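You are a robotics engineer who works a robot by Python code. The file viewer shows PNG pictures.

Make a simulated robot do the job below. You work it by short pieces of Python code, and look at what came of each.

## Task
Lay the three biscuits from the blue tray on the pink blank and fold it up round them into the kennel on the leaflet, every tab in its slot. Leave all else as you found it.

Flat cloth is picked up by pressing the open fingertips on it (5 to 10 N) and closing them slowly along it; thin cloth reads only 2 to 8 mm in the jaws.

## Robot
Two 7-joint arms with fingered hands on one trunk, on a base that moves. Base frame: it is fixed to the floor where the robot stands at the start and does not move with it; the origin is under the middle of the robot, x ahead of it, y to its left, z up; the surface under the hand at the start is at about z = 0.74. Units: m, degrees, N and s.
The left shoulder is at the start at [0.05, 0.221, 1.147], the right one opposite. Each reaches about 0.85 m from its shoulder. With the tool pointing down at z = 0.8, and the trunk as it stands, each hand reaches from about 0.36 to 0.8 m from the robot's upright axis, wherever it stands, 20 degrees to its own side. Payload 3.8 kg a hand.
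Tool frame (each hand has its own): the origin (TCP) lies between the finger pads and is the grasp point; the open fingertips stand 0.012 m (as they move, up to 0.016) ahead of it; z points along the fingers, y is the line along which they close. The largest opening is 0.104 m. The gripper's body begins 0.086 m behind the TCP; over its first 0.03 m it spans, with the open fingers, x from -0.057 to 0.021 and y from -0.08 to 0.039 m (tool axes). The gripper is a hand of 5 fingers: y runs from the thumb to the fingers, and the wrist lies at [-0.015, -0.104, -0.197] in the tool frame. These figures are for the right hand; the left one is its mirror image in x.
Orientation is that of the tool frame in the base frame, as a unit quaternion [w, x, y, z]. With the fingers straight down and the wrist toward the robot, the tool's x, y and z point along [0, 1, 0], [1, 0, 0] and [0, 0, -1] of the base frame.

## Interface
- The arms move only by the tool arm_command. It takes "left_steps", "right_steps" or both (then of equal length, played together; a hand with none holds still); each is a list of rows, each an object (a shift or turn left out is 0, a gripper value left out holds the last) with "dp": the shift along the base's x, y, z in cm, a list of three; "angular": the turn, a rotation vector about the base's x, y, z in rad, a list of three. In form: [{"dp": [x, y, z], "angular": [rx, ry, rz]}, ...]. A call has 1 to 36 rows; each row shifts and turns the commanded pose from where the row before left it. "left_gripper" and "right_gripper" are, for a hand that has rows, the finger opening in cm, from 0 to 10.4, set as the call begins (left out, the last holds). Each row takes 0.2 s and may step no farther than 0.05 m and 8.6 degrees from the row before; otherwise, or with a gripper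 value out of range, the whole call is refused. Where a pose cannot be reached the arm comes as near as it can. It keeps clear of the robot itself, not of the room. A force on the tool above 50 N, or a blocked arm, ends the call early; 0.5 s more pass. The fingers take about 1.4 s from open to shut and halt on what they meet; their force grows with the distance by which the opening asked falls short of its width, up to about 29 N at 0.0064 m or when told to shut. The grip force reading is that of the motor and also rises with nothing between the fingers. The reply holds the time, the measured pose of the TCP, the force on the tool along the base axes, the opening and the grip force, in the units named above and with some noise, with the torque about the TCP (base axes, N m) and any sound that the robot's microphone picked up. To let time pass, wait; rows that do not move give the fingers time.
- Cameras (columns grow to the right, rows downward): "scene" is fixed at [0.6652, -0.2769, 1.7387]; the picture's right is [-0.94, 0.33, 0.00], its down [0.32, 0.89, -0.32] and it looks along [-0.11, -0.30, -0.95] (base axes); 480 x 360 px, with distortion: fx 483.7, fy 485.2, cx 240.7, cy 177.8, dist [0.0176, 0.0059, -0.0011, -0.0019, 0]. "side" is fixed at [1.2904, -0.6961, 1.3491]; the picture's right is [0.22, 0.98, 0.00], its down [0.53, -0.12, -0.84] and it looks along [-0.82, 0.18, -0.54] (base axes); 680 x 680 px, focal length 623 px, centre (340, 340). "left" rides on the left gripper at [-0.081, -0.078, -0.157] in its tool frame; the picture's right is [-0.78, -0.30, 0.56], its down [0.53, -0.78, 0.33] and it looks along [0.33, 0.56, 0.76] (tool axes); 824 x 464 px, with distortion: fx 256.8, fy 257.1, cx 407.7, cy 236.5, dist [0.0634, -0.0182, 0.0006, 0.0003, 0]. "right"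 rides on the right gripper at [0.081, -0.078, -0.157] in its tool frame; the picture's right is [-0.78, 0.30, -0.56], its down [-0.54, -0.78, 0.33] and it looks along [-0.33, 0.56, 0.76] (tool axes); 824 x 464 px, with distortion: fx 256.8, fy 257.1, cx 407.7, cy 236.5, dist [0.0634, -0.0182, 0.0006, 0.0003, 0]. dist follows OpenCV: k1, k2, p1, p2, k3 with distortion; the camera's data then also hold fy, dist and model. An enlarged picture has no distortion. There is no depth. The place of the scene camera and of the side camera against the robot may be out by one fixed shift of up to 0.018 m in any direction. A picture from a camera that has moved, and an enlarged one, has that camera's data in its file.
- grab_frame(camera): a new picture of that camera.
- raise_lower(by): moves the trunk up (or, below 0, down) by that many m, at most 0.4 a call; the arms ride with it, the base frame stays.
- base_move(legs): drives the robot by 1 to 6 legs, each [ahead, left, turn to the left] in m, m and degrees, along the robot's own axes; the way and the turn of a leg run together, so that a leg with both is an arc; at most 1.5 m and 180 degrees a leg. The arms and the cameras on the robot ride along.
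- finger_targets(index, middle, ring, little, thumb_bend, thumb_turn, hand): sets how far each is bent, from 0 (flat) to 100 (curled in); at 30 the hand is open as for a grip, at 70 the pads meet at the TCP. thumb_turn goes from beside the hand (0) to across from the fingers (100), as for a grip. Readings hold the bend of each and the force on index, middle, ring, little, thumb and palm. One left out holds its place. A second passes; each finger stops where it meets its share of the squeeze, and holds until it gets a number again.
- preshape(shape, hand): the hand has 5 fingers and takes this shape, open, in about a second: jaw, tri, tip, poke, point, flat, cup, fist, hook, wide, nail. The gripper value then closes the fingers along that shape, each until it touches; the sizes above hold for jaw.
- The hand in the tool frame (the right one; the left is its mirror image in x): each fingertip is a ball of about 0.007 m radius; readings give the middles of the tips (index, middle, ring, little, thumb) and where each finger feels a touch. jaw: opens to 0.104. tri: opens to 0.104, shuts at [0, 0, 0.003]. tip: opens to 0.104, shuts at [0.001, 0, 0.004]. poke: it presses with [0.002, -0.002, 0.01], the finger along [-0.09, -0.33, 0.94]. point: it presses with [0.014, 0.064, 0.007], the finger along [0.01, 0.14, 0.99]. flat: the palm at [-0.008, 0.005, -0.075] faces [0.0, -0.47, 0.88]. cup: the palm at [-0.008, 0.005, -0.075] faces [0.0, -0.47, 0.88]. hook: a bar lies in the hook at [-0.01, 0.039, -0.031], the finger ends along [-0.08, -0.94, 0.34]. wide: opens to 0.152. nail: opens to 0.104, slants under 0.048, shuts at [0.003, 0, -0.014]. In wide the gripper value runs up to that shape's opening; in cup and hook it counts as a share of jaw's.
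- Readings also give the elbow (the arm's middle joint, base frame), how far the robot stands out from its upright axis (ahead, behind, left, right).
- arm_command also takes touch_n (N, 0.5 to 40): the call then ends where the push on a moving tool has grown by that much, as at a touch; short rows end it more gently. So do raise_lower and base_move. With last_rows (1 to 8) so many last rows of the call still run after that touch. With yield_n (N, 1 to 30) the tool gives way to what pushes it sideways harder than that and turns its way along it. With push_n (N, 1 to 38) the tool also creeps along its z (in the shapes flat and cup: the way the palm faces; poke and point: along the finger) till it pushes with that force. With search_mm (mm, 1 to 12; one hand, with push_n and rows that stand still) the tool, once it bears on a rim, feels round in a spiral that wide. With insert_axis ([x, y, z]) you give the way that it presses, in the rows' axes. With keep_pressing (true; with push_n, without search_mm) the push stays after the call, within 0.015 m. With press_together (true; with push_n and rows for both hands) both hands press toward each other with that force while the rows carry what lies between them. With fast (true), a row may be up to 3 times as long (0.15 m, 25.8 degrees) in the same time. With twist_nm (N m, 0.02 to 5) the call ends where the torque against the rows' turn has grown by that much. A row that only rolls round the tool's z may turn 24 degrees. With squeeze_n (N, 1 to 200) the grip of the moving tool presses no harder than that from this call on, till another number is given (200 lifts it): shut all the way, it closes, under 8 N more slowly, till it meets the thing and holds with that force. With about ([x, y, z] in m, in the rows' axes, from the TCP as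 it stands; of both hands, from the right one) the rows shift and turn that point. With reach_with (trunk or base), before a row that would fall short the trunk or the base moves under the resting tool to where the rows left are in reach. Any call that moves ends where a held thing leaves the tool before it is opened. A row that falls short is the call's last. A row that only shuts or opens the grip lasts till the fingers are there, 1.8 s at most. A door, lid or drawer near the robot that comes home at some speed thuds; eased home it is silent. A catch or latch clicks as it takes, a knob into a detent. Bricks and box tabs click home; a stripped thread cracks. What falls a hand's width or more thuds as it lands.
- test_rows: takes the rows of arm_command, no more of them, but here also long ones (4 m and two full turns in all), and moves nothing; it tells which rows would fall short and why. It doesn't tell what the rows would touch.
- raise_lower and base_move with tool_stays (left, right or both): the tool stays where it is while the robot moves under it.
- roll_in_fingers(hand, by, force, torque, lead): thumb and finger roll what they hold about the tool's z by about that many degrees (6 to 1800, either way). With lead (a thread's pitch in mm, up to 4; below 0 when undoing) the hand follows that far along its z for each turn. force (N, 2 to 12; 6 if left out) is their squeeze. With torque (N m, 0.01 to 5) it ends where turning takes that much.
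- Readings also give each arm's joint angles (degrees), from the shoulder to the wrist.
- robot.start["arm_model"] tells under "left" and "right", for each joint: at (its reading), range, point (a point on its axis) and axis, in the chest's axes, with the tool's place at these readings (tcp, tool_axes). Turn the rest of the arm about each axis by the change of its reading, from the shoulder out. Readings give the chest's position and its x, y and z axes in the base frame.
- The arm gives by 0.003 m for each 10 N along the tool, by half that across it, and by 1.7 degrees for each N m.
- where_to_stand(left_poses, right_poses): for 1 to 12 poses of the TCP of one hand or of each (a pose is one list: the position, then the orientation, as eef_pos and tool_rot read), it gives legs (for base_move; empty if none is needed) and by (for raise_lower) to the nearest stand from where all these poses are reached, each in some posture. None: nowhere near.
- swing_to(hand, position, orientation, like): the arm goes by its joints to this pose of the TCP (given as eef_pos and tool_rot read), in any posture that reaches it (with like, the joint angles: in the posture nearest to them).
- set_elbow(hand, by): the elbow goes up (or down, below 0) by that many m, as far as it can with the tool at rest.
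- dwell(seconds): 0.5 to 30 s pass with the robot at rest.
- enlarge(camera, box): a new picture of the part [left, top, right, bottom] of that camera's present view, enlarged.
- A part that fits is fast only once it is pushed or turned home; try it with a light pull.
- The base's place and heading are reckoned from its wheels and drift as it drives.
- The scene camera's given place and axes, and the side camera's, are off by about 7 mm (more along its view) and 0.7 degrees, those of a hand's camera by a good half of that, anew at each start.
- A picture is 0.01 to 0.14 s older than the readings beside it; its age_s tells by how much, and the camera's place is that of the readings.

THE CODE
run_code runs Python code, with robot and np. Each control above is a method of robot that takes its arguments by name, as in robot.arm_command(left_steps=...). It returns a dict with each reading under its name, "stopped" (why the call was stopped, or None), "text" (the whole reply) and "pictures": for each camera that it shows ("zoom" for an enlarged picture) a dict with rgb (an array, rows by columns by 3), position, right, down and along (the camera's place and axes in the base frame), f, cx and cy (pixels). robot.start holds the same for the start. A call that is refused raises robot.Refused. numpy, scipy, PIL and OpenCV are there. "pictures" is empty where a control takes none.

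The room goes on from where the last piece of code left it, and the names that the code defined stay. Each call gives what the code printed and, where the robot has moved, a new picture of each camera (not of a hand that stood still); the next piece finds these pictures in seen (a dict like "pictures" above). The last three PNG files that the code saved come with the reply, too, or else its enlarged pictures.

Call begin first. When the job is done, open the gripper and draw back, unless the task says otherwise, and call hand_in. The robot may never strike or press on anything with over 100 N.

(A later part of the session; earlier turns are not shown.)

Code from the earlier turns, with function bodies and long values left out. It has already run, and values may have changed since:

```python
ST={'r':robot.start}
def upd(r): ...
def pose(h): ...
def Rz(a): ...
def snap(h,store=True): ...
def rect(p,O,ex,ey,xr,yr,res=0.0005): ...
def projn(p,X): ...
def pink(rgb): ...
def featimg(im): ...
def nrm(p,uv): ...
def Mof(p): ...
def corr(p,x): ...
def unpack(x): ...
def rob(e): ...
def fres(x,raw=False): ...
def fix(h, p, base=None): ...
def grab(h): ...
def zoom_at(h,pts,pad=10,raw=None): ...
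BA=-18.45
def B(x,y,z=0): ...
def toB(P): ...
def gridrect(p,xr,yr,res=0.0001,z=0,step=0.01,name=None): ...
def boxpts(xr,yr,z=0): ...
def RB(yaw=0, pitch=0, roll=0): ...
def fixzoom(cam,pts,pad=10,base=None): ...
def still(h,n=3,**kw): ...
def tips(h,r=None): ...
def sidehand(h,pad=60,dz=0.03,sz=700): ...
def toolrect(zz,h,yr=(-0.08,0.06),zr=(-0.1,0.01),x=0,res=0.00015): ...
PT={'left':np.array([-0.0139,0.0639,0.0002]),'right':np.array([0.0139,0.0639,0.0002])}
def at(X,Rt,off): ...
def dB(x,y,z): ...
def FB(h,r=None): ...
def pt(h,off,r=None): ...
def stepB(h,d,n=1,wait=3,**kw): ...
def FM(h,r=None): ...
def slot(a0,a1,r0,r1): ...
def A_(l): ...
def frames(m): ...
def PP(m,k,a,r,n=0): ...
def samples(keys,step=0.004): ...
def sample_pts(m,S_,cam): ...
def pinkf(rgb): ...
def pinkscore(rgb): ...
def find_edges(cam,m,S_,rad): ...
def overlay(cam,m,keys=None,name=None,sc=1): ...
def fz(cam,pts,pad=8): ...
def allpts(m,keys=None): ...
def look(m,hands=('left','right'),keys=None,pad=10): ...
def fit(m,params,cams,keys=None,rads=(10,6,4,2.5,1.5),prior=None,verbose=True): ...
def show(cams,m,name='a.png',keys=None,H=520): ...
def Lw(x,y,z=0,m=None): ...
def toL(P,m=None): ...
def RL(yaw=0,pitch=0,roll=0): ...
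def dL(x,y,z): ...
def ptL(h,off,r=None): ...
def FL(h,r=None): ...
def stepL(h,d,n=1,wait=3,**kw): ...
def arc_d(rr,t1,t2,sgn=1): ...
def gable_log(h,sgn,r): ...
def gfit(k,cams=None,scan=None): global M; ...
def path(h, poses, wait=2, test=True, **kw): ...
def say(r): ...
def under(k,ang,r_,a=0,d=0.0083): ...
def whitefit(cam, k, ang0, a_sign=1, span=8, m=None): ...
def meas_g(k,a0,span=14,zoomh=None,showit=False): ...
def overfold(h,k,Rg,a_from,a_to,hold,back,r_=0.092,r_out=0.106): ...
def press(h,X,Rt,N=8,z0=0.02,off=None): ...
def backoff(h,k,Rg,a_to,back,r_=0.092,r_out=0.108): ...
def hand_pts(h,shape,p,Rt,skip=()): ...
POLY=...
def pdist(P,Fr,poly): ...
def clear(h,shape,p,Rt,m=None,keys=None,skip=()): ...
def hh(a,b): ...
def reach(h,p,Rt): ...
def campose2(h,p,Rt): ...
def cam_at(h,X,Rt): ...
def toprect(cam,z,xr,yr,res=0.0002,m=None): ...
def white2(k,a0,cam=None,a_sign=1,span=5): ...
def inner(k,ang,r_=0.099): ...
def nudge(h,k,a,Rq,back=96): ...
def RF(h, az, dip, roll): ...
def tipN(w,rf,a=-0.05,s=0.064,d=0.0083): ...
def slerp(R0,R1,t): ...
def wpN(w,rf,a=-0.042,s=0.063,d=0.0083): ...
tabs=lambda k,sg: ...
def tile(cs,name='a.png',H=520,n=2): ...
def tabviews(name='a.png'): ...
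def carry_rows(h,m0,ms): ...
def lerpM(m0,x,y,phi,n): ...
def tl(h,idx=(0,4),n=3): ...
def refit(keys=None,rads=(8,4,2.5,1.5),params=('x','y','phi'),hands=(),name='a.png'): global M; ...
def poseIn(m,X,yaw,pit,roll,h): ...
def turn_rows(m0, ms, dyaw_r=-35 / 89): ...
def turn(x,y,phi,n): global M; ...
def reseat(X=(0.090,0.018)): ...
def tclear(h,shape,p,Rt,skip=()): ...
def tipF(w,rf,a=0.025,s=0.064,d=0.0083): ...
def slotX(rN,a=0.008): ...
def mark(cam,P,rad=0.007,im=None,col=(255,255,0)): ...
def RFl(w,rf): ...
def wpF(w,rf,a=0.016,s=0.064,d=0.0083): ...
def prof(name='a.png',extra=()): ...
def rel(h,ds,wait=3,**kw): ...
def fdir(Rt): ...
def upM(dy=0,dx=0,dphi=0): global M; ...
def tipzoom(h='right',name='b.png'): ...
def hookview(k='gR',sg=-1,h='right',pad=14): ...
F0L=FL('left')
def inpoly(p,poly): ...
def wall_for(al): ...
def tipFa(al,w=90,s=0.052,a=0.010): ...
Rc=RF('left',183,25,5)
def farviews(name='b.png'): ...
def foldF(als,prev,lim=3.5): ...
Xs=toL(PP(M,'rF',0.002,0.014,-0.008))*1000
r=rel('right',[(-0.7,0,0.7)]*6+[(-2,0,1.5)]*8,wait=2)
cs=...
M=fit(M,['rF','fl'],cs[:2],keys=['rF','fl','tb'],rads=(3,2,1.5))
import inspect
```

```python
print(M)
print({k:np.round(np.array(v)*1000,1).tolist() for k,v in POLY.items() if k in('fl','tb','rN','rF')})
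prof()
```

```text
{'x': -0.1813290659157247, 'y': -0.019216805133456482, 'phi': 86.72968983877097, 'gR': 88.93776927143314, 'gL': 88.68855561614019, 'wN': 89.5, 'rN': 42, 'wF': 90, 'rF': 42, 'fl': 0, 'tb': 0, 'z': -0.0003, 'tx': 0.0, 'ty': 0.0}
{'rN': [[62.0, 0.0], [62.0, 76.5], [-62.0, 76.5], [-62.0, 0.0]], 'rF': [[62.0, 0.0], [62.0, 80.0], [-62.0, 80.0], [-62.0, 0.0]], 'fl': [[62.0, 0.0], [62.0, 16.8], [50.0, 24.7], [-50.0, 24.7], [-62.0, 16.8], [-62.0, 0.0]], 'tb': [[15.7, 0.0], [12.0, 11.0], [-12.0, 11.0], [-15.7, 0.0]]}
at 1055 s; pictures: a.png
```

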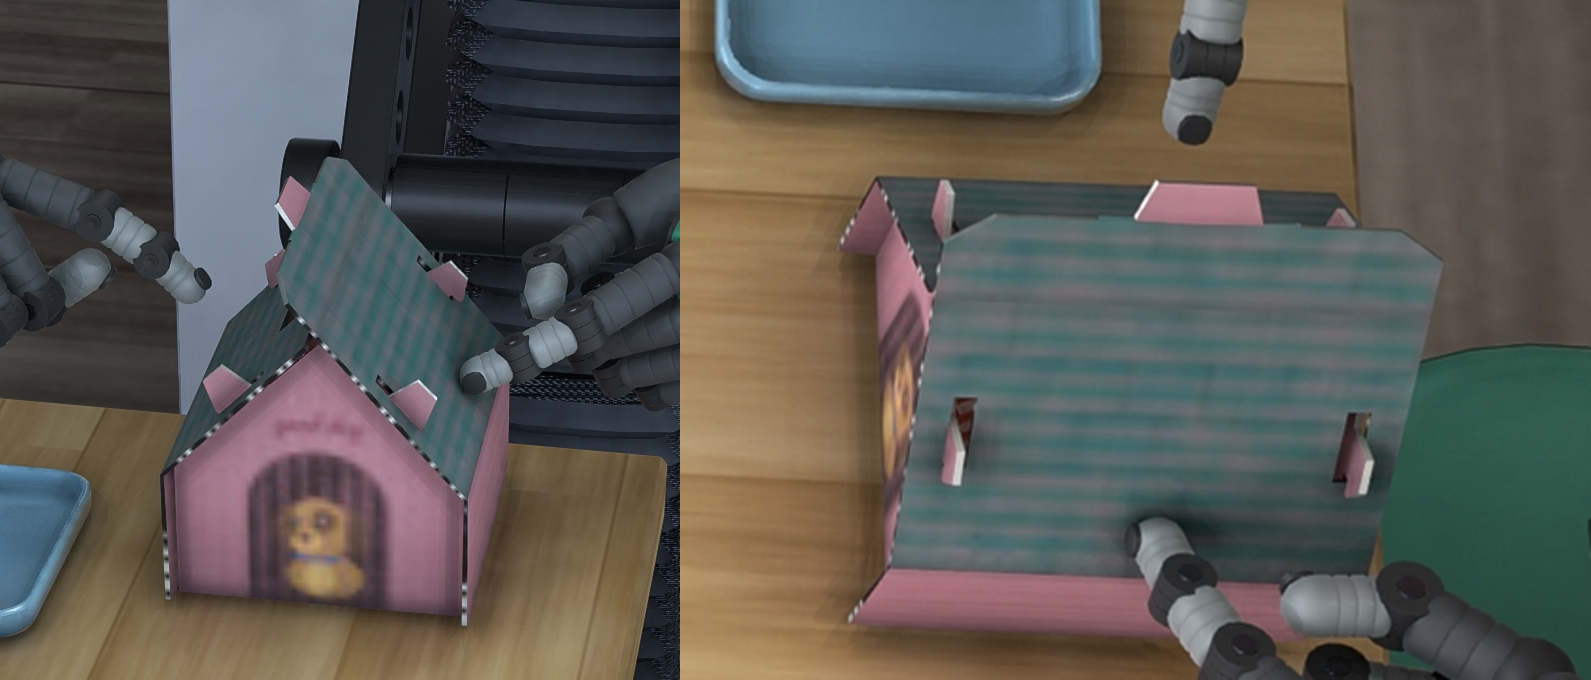

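```python
def u2(a): return np.array([np.cos(np.radians(a)),np.sin(np.radians(a))])
def ballc(th,ph,rF=42,rc=9.5,wF=90):
    E=np.array([55,-1.3])+55*u2(wF);Hf=E+80*u2(wF+rF);Ht=Hf+24.7*u2(wF+rF+ph);a=wF+rF+ph+th
    return Ht+rc*u2(a)+8*u2(a-90),Ht,a
plan=[]
for th,rF,pit in[(0,42,5),(12,44,5),(24,45,8),(40,45,15),(55,45,22),(70,45,30),(85,44,38),(100,43,46),(114,42,52)]:
    ph=6.3*(1+2.25*np.cos(np.radians(th)))*min(1,th/24)
    c,Ht,a=ballc(th,ph,rF);m=dict(M,rF=rF,fl=ph,tb=th)
    X=Lw(c[0]/1000,0,c[1]/1000);p,Rt=at(X,RL(0,pit),PT['right'])
    plan.append((th,ph,rF,pit,c))
    print(th,round(ph,1),c.round(1),'force dir',round(a+90),'finger dir',270+pit+8,clear('right','point',p,Rt,m,['fl','tb','rN','rF','gL','gR'],skip=(19,)),tclear('right','point',p,Rt),reach('right',p,Rt),hh(('right','point',p,Rt),('left','point',*pose('left'))))
print(tl('right',(0,),3),tl('left',(0,),2))
print(ST['r']['text'])
```

```text
0 0.0 [-15.5 143.9] force dir 222 finger dir 283 {'fl': (20.2, 18), 'tb': (11.8, 18), 'rN': (42.5, 18), 'rF': (42.7, 18), 'gL': (68.2, 18), 'gR': (68.0, 18), 'table': (154.8, 18)} {'table': 136.6, 't2': 219.7, 'tray': 148.7, 'leaf': 139.8} 0.415 (84.0, 19, 19)
12 10.1 [-26.  136.9] force dir 246 finger dir 283 {'fl': (20.2, 18), 'tb': (14.1, 18), 'rN': (40.4, 18), 'rF': (42.5, 18), 'gL': (67.0, 18), 'gR': (66.9, 18), 'table': (147.8, 18)} {'table': 129.6, 't2': 222.2, 'tray': 137.2, 'leaf': 138.4} 0.418 (86.5, 19, 19)
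24 19.2 [-33.1 129.3] force dir 268 finger dir 286 {'fl': (19.3, 18), 'tb': (15.3, 18), 'rN': (38.9, 18), 'rF': (41.7, 18), 'gL': (63.4, 18), 'gR': (63.3, 18), 'table': (139.9, 18)} {'table': 121.9, 't2': 222.5, 'tray': 127.0, 'leaf': 137.4} 0.425 (87.3, 19, 19)
40 17.2 [-34.4 127.6] force dir 282 finger dir 293 {'fl': (18.8, 18), 'tb': (15.6, 18), 'rN': (39.6, 18), 'rF': (42.5, 18), 'gL': (62.0, 18), 'gR': (61.8, 18), 'table': (137.5, 18)} {'table': 120.2, 't2': 222.5, 'tray': 123.3, 'leaf': 138.2} 0.438 (87.4, 19, 19)
55 14.4 [-34.8 126.2] force dir 294 finger dir 300 {'fl': (18.4, 18), 'tb': (15.8, 18), 'rN': (39.7, 18), 'rF': (42.9, 18), 'gL': (60.6, 18), 'gR': (60.4, 18), 'table': (128.5, 1)} {'table': 118.7, 't2': 221.9, 'tray': 113.0, 'leaf': 139.0} 0.452 (86.9, 19, 19)
70 11.1 [-34.5 124.9] force dir 306 finger dir 308 {'fl': (18.0, 18), 'tb': (15.9, 18), 'rN': (39.2, 18), 'rF': (42.7, 18), 'gL': (59.1, 18), 'gR': (57.8, 3), 'table': (116.1, 1)} {'table': 113.6, 't2': 221.0, 'tray': 100.6, 'leaf': 139.7} 0.471 (85.9, 19, 19)
85 7.5 [-32.3 125.2] force dir 317 finger dir 316 {'fl': (17.8, 18), 'tb': (15.9, 18), 'rN': (37.9, 18), 'rF': (42.0, 18), 'gL': (58.2, 18), 'gR': (51.6, 3), 'table': (105.5, 20)} {'table': 103.0, 't2': 219.6, 'tray': 90.0, 'leaf': 140.1} 0.49 (84.2, 19, 19)
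100 3.8 [-29.5 125.5] force dir 327 finger dir 324 {'fl': (17.5, 18), 'tb': (15.9, 18), 'rN': (35.9, 18), 'rF': (40.5, 18), 'gL': (55.7, 22), 'gR': (44.5, 3), 'table': (92.6, 20)} {'table': 90.1, 't2': 217.7, 'tray': 77.1, 'leaf': 140.1} 0.51 (82.0, 19, 19)
114 0.5 [-26.3 125.8] force dir 337 finger dir 330 {'fl': (17.1, 18), 'tb': (15.9, 18), 'rN': (33.5, 18), 'rF': (38.5, 18), 'gL': (52.0, 22), 'gR': (38.0, 3), 'table': (75.0, 14)} {'table': 72.5, 't2': 215.7, 'tray': 59.5, 'leaf': 139.9} 0.526 (79.6, 19, 19)
[[-59.2  11.1  94.1]] [[49.7  2.8 70. ]]
time: 1057.7
left_eef_pos: [0.2451, -0.4047, 0.8039]
left_tool_rot: [0.297, 0.664, 0.52, -0.449]
left_force: [-0.5, 0.4, 1.4]
left_mean force: [0.14, 0.29, 0.4]
left_ft_torque: [-0.01, -0.03, 0.0]
left_grip_width: 0.0963
left_grasp_force: 0.1
left_shape: point
left_bend: [29.0, 100.0, 100.0, 100.0, 98.0, 87.0]
left_finger forces: [0.3, 0.0, 0.1, 0.0, 0.0, 0.1]
left_fingertips: [[-0.0141, 0.0632, 0.0], [0.0109, -0.0063, -0.0568], [0.0255, -0.0101, -0.0615], [0.0379, -0.0097, -0.0668], [-0.018, 0.0308, -0.027]]
left_joint angles: [-3.9, 44.9, -42.3, 121.2, 6.4, -14.3, 96.2]
left_elbow: [0.0959, 0.1072, 0.959]
right_eef_pos: [0.2456, -0.5739, 0.7953]
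right_tool_rot: [0.094, 0.245, 0.901, 0.345]
right_force: [0.5, 0.3, -0.6]
right_mean force: [0.23, 0.17, 0.24]
right_ft_torque: [-0.02, 0.01, -0.02]
right_grip_width: 0.0961
right_grasp_force: 0.1
right_shape: point
right_bend: [29.0, 100.0, 100.0, 100.0, 99.0, 87.0]
right_finger forces: [0.0, 0.2, 0.1, 0.0, 0.0, 0.0]
right_fingertips: [[0.0142, 0.0618, 0.0005], [-0.0089, -0.0071, -0.0586], [-0.0244, -0.0108, -0.0615], [-0.0368, -0.0101, -0.0674], [0.0181, 0.0314, -0.0262]]
right_joint angles: [4.7, 31.6, -4.0, 87.9, 111.2, -77.6, -93.0]
right_elbow: [-0.1472, -0.6432, 0.9302]
trunk travel left (down, up): [-0.254, 0.202]
robot x, y, heading: [-0.0751, -0.2735, -20.8]
stands out: [0.463, 0.357, 0.49, 0.437]
chest position: [-0.0742, -0.2741, 1.183]
chest axes: [[0.9279, -0.3566, -0.1085], [0.3587, 0.9334, 0.0], [0.1013, -0.0389, 0.9941]]
at 1058 s; pictures: scene, left, side
```

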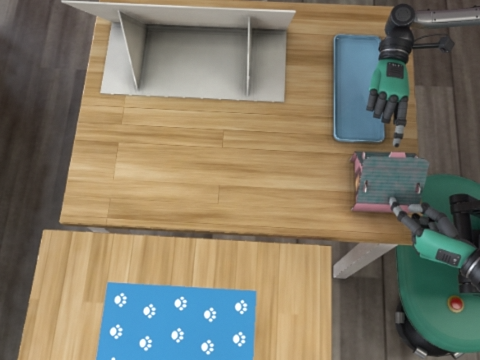

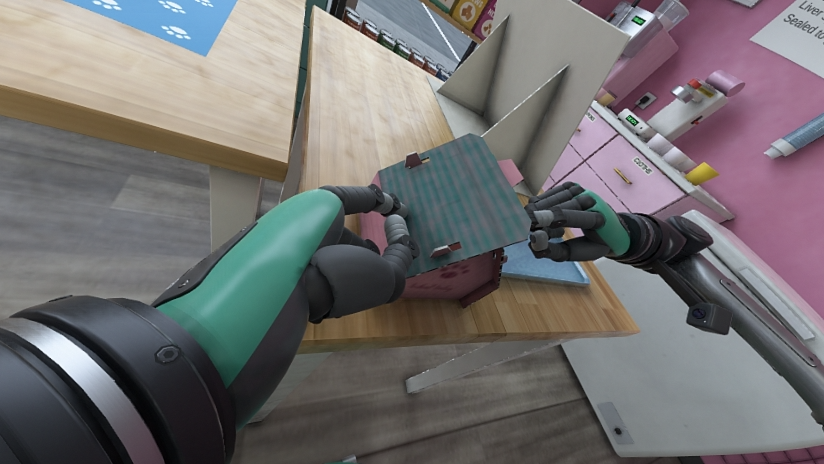

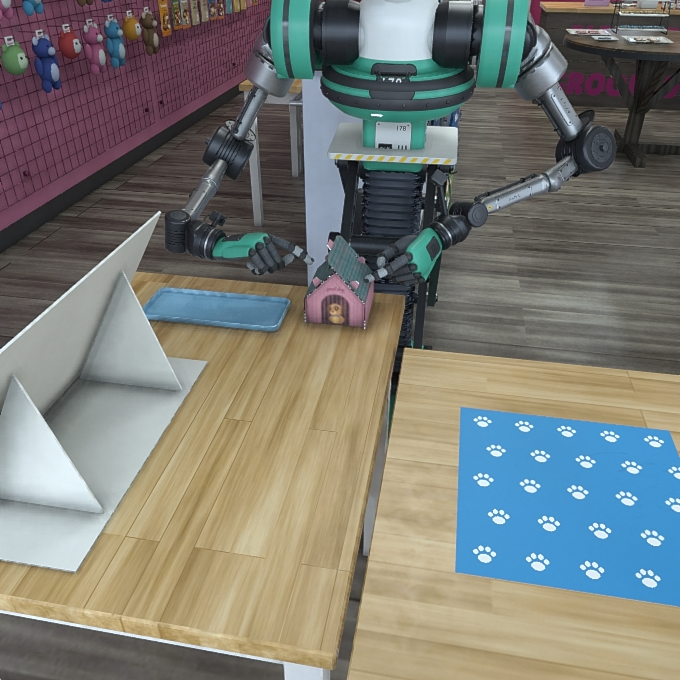

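```python
R0=RL(0,8)
r=path('right',[at(Lw(-0.058,0.005,0.125),RL(-4,30),PT['right']),at(Lw(-0.048,0.0,0.158),RL(0,15),PT['right']),at(Lw(-0.021,0.0,0.156),R0,PT['right'])],wait=3,_step=0.01,touch_n=3)
print(tl('right',(0,),3))
F0=FL('right');print(F0)
z2=fz('side',[Lw(-0.01,0,0.125)],40);z3=fz('scene',[Lw(-0.01,0,0.125)],35)
T=tips('right')[0]
zr=zoom_at('right',[Lw(-0.03,-0.03,0.11),Lw(0,0.03,0.16),Lw(-0.03,0.03,0.16)],pad=25)
tile([mark(z2,T),mark(z3,T),mark(zr,T)],H=600,n=3)
```

```text
[[-23.   -0.  156.3]]
[-0.1131  0.0949 -0.15  ]
at 1065 s; pictures: scene, right, side
```

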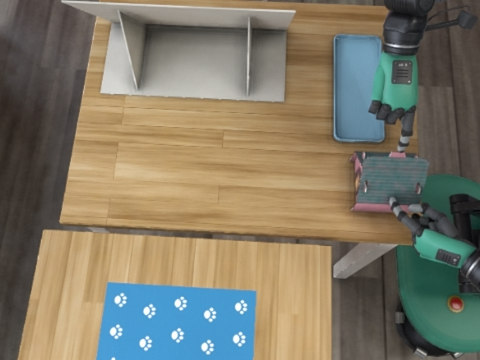

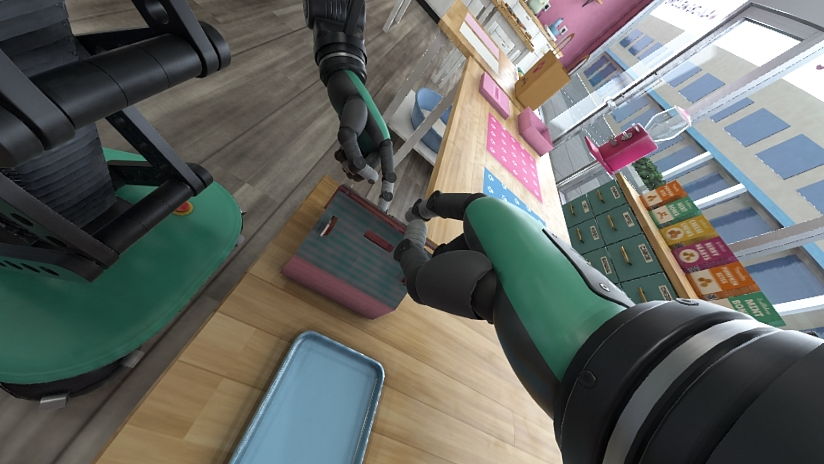

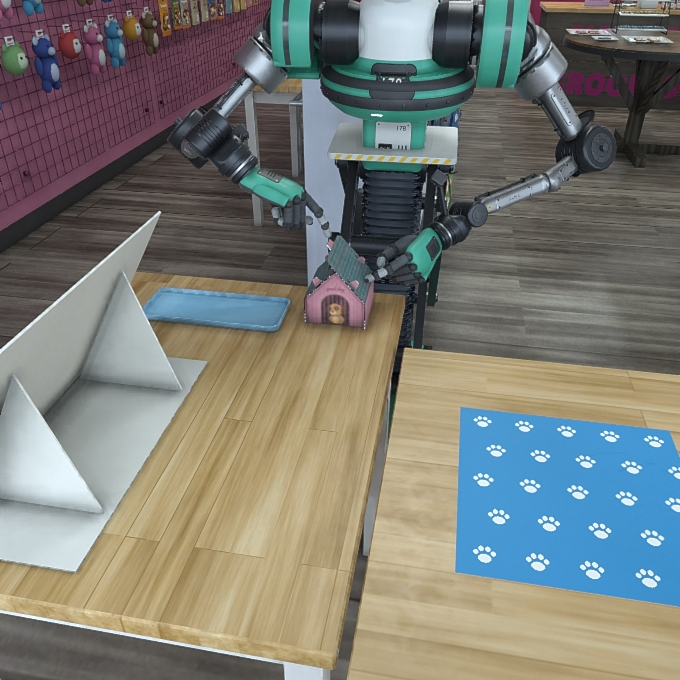

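View a.png

```text
The path a.png is not an absolute path, it should start with `/`. Maybe you meant /a.png?
```

```python
import os;print(os.getcwd());tile([mark(z2,T),mark(z3,T),mark(zr,T)],H=600,n=3,name='b.png')
```

```text
/workdir/runs/start0
at 1065 s; pictures: none, as the robot has not moved
```

View /workdir/runs/start0/b.png

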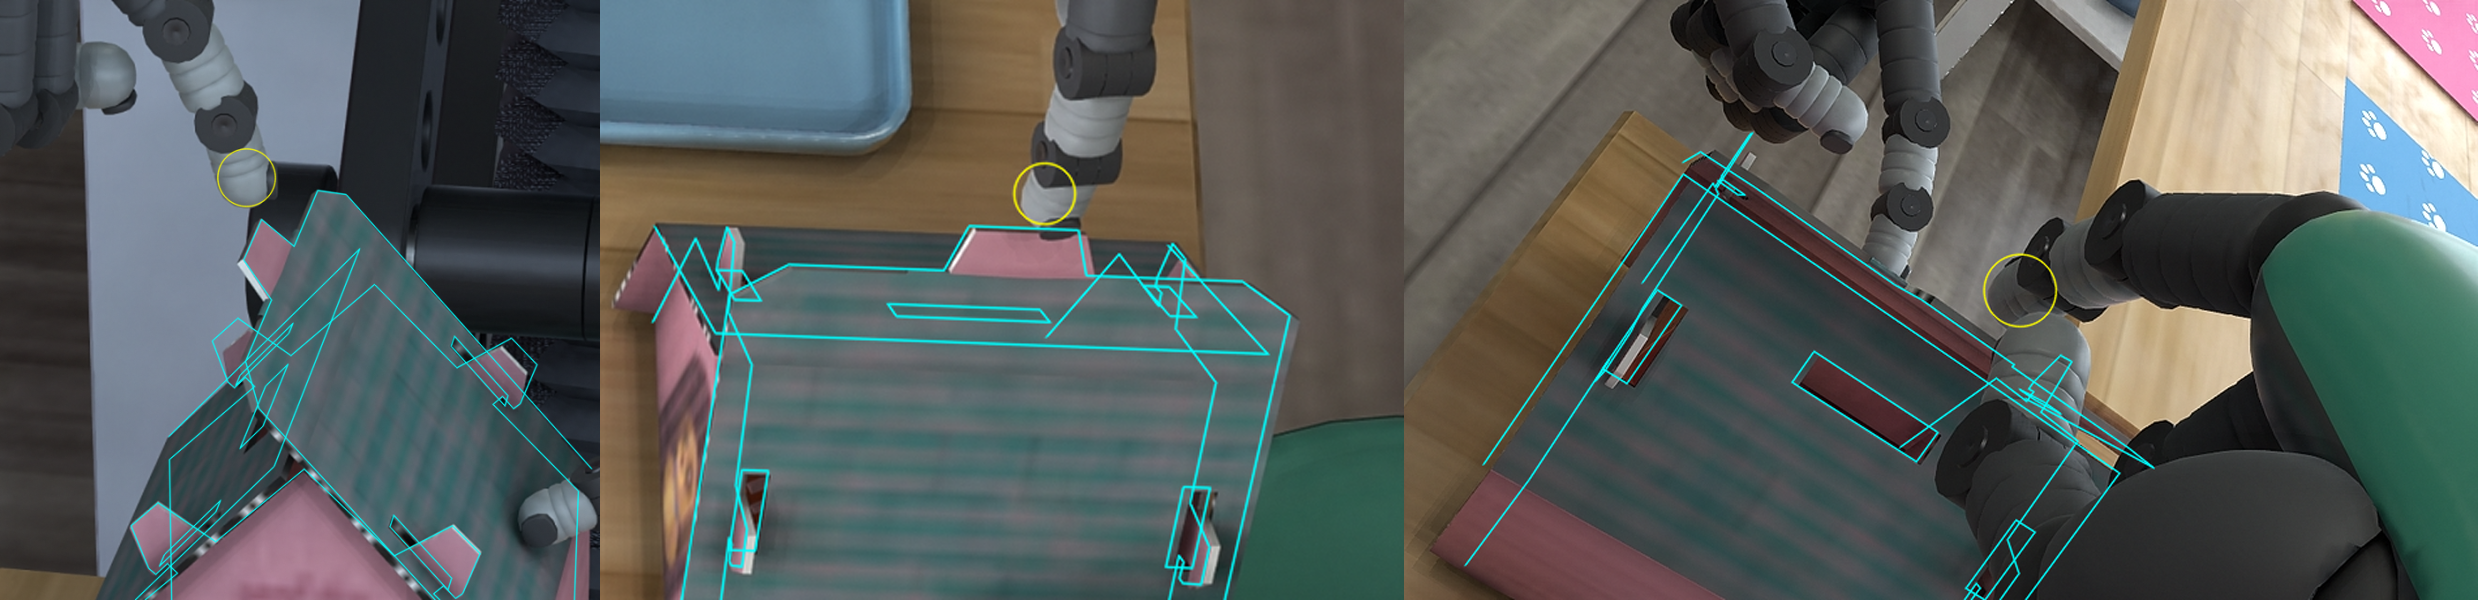

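```python
def arc(h,ds,wait=3,**kw):
    # ds: (dx,dy,dz mm in L, dpitch deg) about the index tip
    p,Rt=pose(h);ab=Rt.apply(PT[h]);Y=Rz(BA+M['phi']).apply([0,1,0])
    rows=[{'dp':dL(*(np.array(d[:3])*0.001)),'angular':[float(a) for a in -Y*np.radians(d[3])]} for d in ds]+[{'dp':[0,0,0]}]*wait
    r=upd(robot.arm_command(**{h+'_steps':rows},about=[float(a) for a in ab],**kw));say(r)
    o='left' if h=='right' else 'right'
    print(h,(FL(h)-(F0 if h=='right' else F0L)).round(2),r[h+'_finger forces'][0],(toL(tips(h)[0])*1000).round(1),'| other',r[o+'_finger forces'][0],r['stopped'] or '');return r
cnt=[0]
def pv(extra=(),keys=['rN','rF','fl','tb'],ov=True):
    cnt[0]+=1
    z2=fz('side',[Lw(-0.01,0,0.115)],38);z3=fz('scene',[Lw(-0.01,0,0.12)],33)
    ims=[z2,z3]+list(extra)
    tile(ims,H=680,n=3,name='p%d.png'%(cnt[0]%2));return z2,z3
arc('right',[(3,0,-3,0),(3,0,-3,0)],wait=3)
arc('right',[(0,0,-2,0),(0,0,-2,0)],wait=3)
arc('right',[(-1.5,0,-1.5,0),(-2,0,-1.5,0)],wait=3)
arc('right',[(-2,0,-1.7,0),(-2,0,-1.7,0),(-2,0,-2,0)],wait=3)
arc('right',[(-2,0,-2,0),(-2,0,-2,0),(-1.5,0,-2,1)],wait=3)
print(tl('right',(0,),2))
z2,z3=pv()
```

```text
right [ 0.28 -0.3   0.15] 0.0 [-16.9   1.1 148.8] | other 0.4 
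right [ 0.28 -0.17  0.3 ] 0.0 [-14.4   0.1 145.1] | other 0.1 
right [0.29 0.14 0.27] 0.2 [-18.   -1.1 142.8] | other 0.1 
right [ 0.27 -0.09  0.96] 0.5 [-25.5   0.3 137.3] | other 0.0 
right [ 0.72 -0.4   1.2 ] 1.6 [-32.5   0.9 132.3] | other 0.1 
[[-32.4   0.7 132.2]]
at 1072 s; pictures: scene, right, side, p1.png
```

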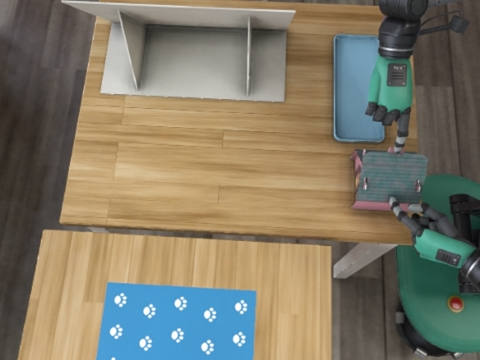

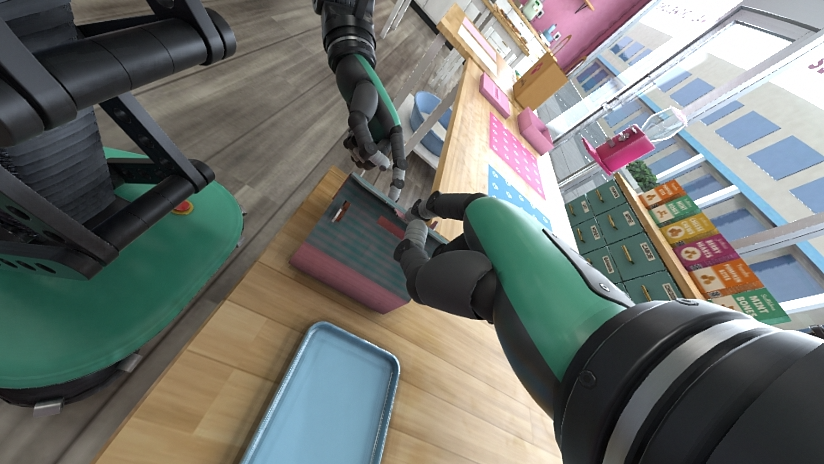

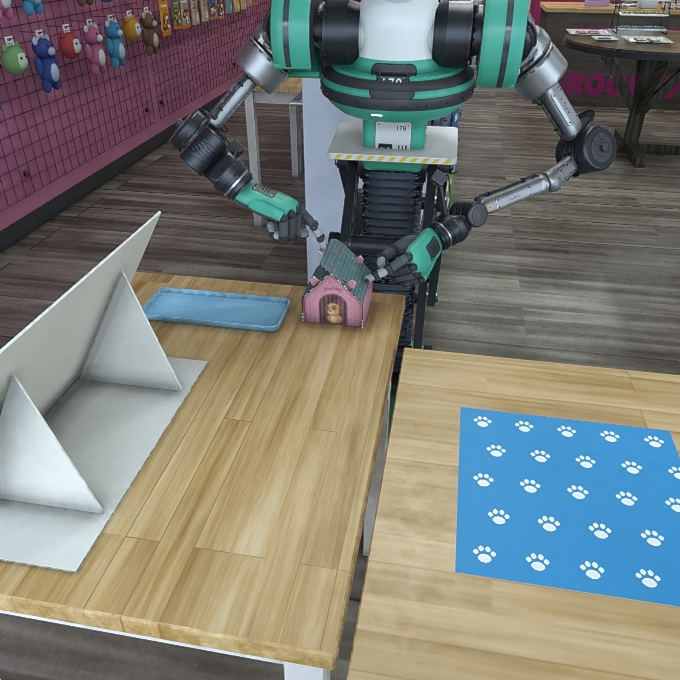

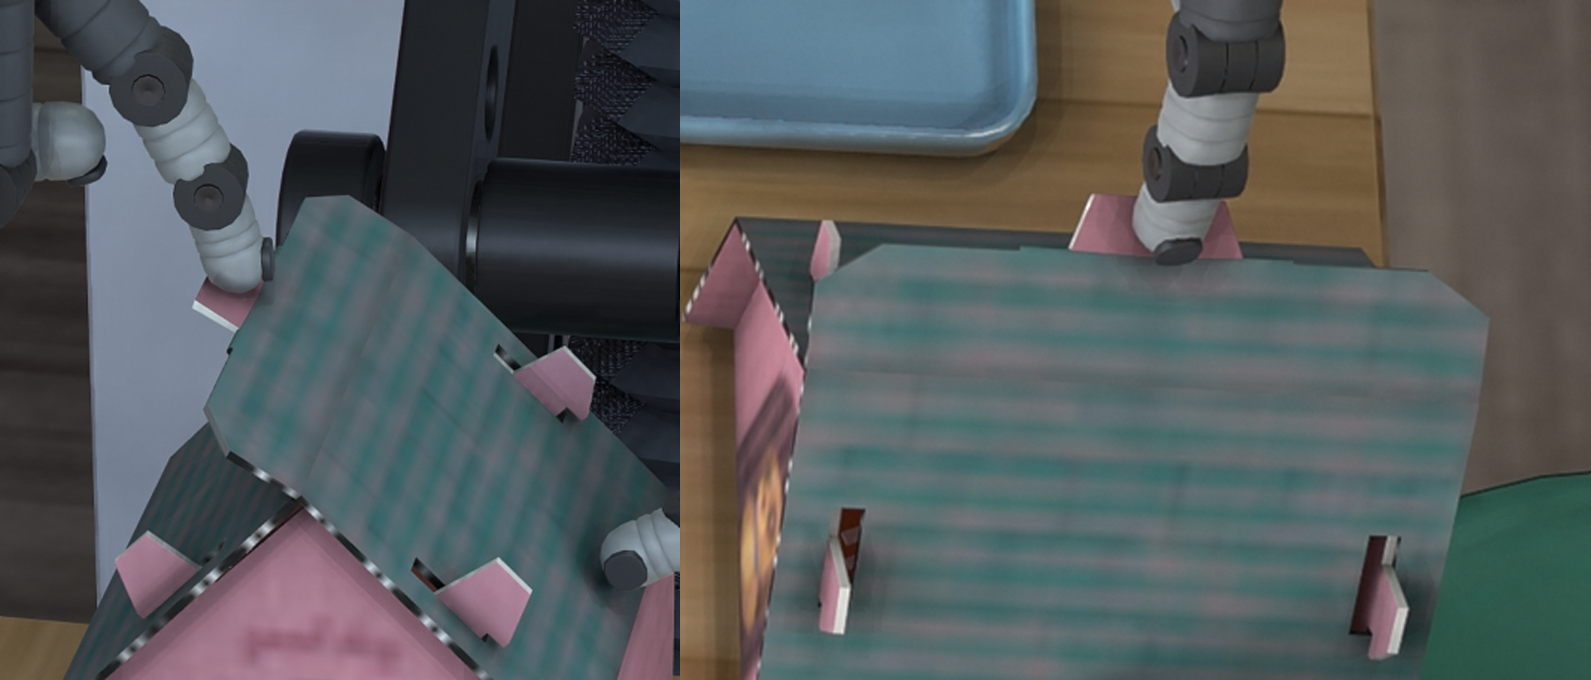

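```python
def fitall(pars=('rF','fl','tb'),keys=('rF','fl','tb'),pose_=True,init=None,rads=(5,3,2,1.5)):
    global M
    if pose_: upM()
    if init: M.update(init)
    cs=[fz('side',[Lw(-0.0,0,0.10)],50),fz('scene',[Lw(-0.0,0,0.11)],36)]
    M=fit(M,list(pars),cs,keys=list(keys),rads=rads)
    T=tips('right')[0];cnt[0]+=1
    tile([mark(c,T,im=overlay(c,M,['rF','fl','tb','gR','rN'])) for c in cs],H=760,name='q%d.png'%(cnt[0]%2));return cs
cs=fitall(init=dict(rF=45,fl=10,tb=5))
print(tl('right',(0,),2),tl('left',(0,),2))
```

```text
fit {'x': np.float64(-182.31), 'y': np.float64(-23.51), 'phi': np.float64(85.96)} [45, 23]
fit {'rF': np.float64(48.8), 'fl': np.float64(3.04), 'tb': np.float64(-15.1)} [11, 7]
[[-28.1  -0.3 132. ]] [[53.9  2.9 70. ]]
at 1074 s; pictures: scene, side, q0.png
```

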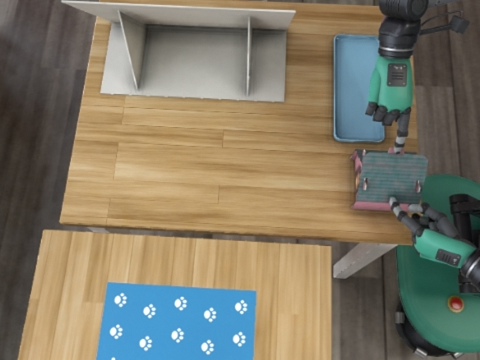

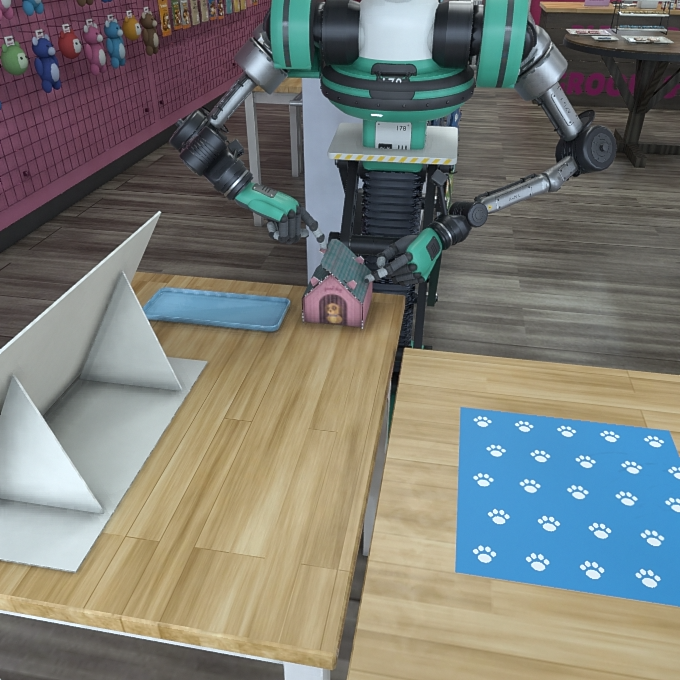

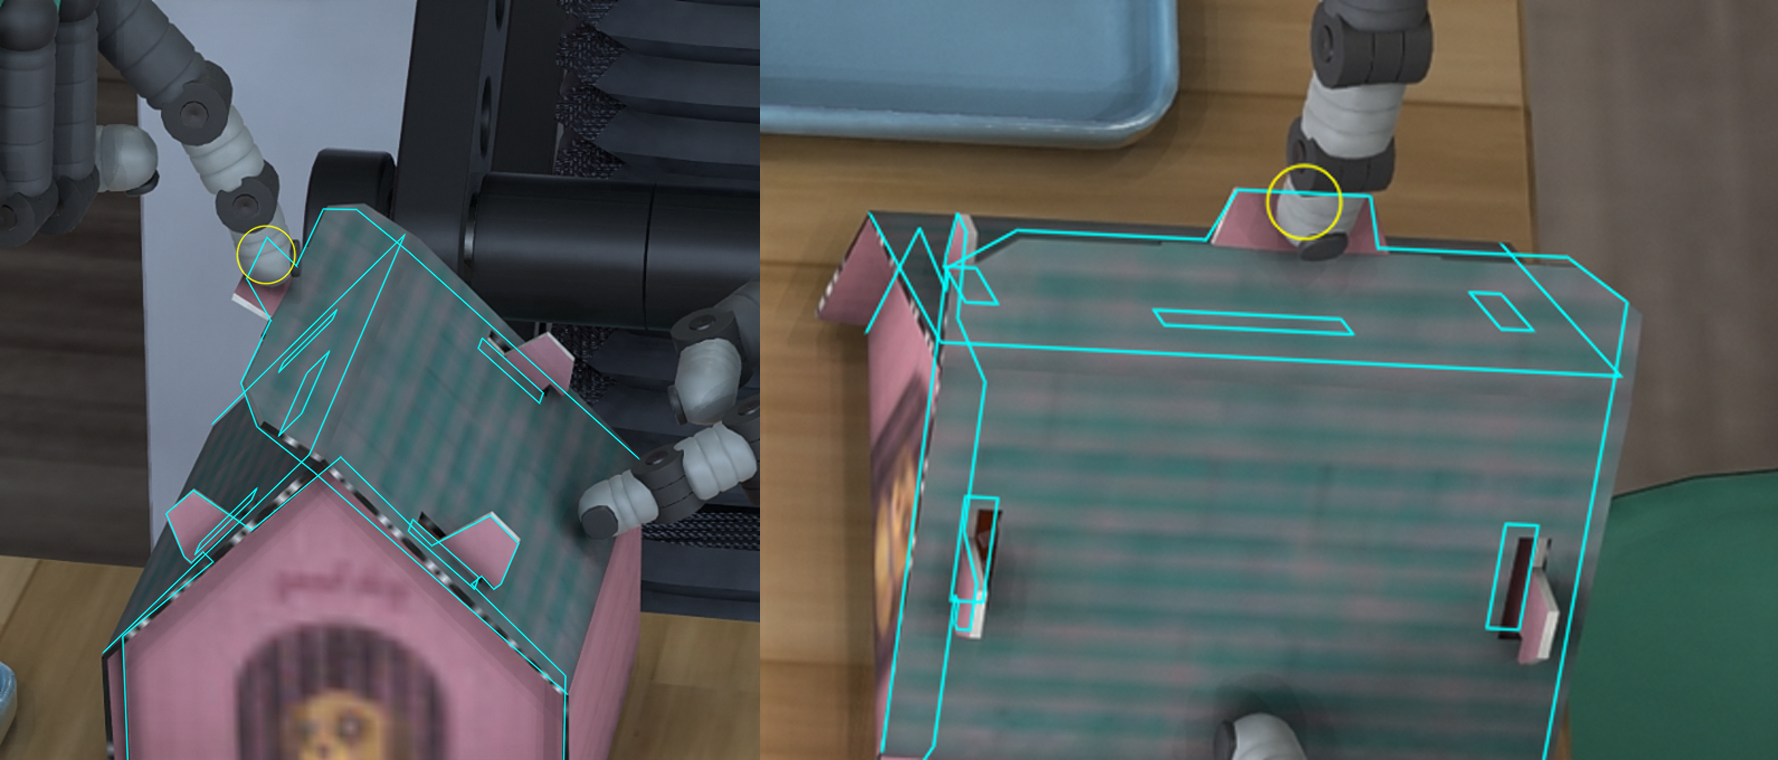

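```python
def bp(cam,uv,y,H=680):
    s=cam['rgb'].shape[0]/H;u=(np.array(uv,float)+0.5)*s-0.5
    d=np.array(cam['along'])+np.array(cam['right'])*(u[0]-cam['cx'])/cam['f']+np.array(cam['down'])*(u[1]-cam['cy'])/cam['f']
    o=toL(cam['position']);dl=toL(np.array(cam['position'])+d)-o;t=(y/1000-o[1])/dl[1];return ((o+t*dl)*1000)[[0,2]]
def ang(a,b): d=np.array(b)-a;return round(float(np.degrees(np.arctan2(d[1],d[0]))%360),1),round(float(np.linalg.norm(d)),1)
M.update(rF=45,fl=12,tb=8)
z2=fz('side',[Lw(-0.012,-0.02,0.122)],22);tile([z2],H=900,name='c.png',n=1)
```

```text
at 1074 s; pictures: c.png
```

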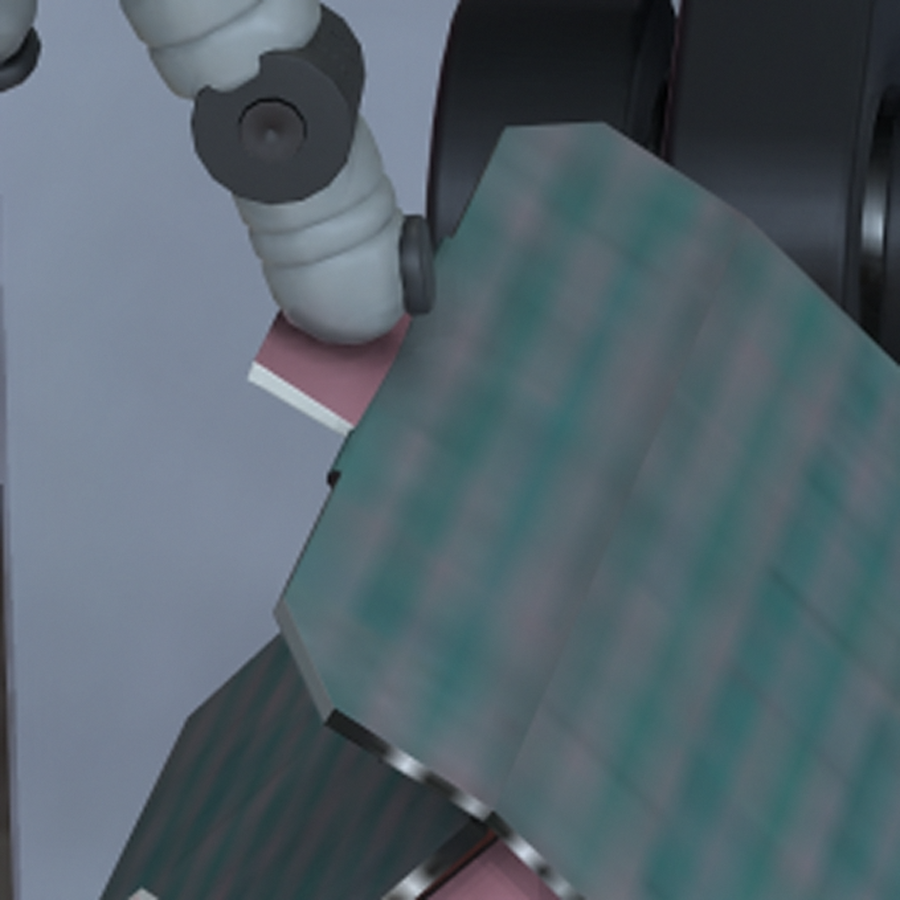

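```python
h=bp(z2,(494,812),-62,900);c=bp(z2,(334,708),-62,900);e=bp(z2,(285,598),-50,900);rr=bp(z2,(585,897),-62,900)
t0=bp(z2,(356,426),-15.7,900);t1=bp(z2,(255,361),-12,900)
print(h,c,e,t0,t1);print('roof',ang(rr,h),'flap',ang(h,c),ang(h,e),'tab',ang(t0,t1))
h2=bp(z2,(745,214),62,900);c2=bp(z2,(605,123),62,900);e2=bp(z2,(505,127),50,900);print(h2,c2,e2,ang(h2,c2),ang(h2,e2))
```

```text
[ -1.2325 109.8469] [-15.083  118.4746] [-21.7781 122.5106] [-22.4908 122.8019] [-32.3052 126.5526]
roof (136.9, 10.8) flap (148.1, 16.3) (148.4, 24.1) tab (159.1, 10.5)
[ -1.2573 110.4217] [-14.5657 118.5477] [-21.7393 122.7871] (148.6, 15.6) (148.9, 23.9)
at 1074 s; pictures: none, as the robot has not moved
```

```python
M.update(rF=45,fl=13.5,tb=10.5)
F0L=FL('left')*0
rel('left',[(-1.2,0,-1.2)]*2,wait=3)
print(tl('left',(0,),2))
arc('right',[(0,0,-1.5,0),(0,0,-1.5,0)],wait=3)
arc('right',[(0.3,0,-1.5,1),(0.3,0,-1.5,1)],wait=3)
print(tl('right',(0,),2))
def pz(name='c.png',c=(-0.012,-0.02,0.118),pad=24):
    z=fz('side',[Lw(*c)],pad);tile([z],H=900,name=name,n=1);return z
z2=pz('d.png')
```

```text
left [0.18 0.19 0.12] 0.2 [51.7  4.1 67.7] | other 1.3 
[[51.8  4.1 67.6]]
right [-0.19 -0.31  2.57] 1.9 [-26.5  -0.5 128.7] | other 0.6 
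right [-0.3   0.06  2.7 ] 2.3 [-25.9  -0.2 126.5] | other 0.8 
[[-25.5  -0.2 126.7]]
at 1080 s; pictures: scene, right, side, d.png
```

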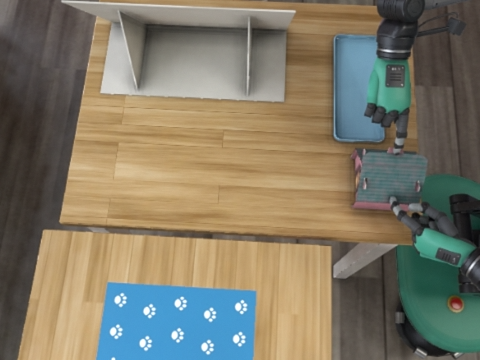

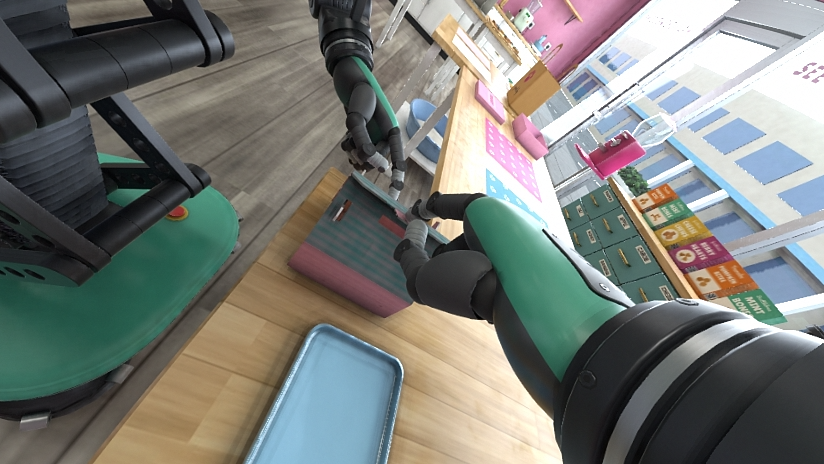

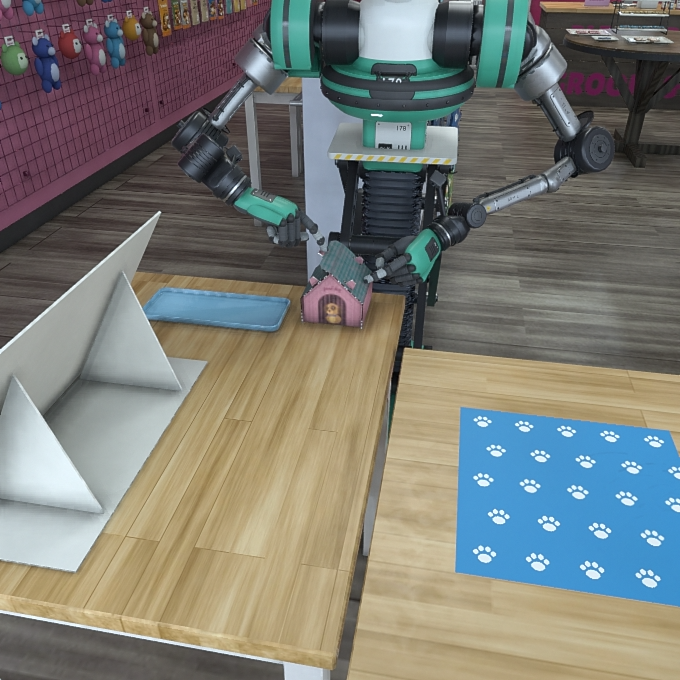

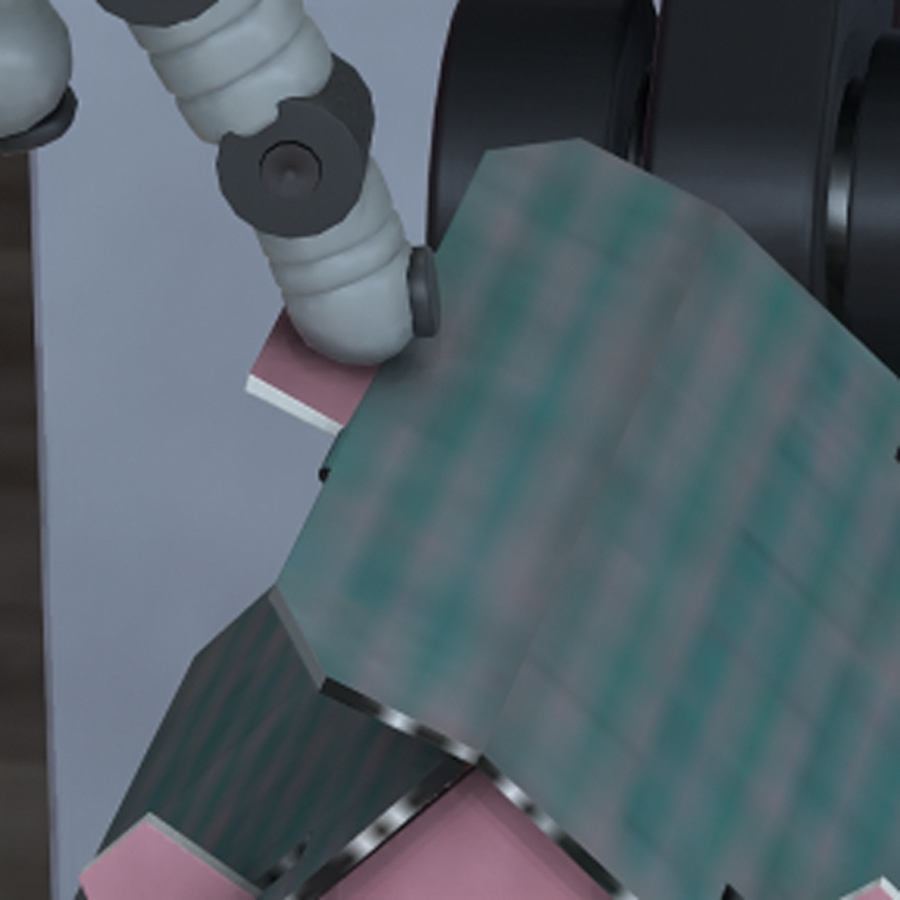

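```python
arc('right',[(0,0,2,0),(0,0,2,0),(0.5,0,2.5,0),(1,0,2.5,0),(1.5,0,2.5,0),(2,0,3,0),(1,0,3,0),(0,0,4,0),(0,0,4,0)],wait=3)
arc('right',[(0,0,1,-3)]*3,wait=3)
print(tl('right',(0,),2),tl('left',(0,),2))
M.update(rF=42,fl=0,tb=0)
upM()
print(tl('right',(0,),2),tl('left',(0,),2))
z2=fz('side',[Lw(-0.008,-0.02,0.128)],26);z3=fz('scene',[Lw(-0.0,0,0.11)],36);T=tips('right')[0]
tile([mark(z2,T,im=overlay(z2,M,['rF','fl','tb'])),mark(z3,T,im=overlay(z3,M,['rF','fl','tb']))],H=900,name='c.png')
Rt=pose('right')[1];print((Rz(-BA-M['phi'])*Rt).as_matrix().round(3))
```

```text
right [-0.   -0.37  0.4 ] 0.1 [-20.3  -2.  151. ] | other 0.1 
right [ 0.53 -0.51  0.09] 0.0 [-20.7  -1.2 153.5] | other 0.1 
[[-20.8  -1.3 153.4]] [[51.6  4.5 67.6]]
fit {'x': np.float64(-181.98), 'y': np.float64(-26.4), 'phi': np.float64(85.3)} [48, 22]
[[-17.8  -1.  153.4]] [[54.4  5.6 67.6]]
[[-0.028  0.999  0.039]
 [ 1.     0.028 -0.002]
 [-0.003  0.039 -0.999]]
at 1088 s; pictures: scene, right, side
```

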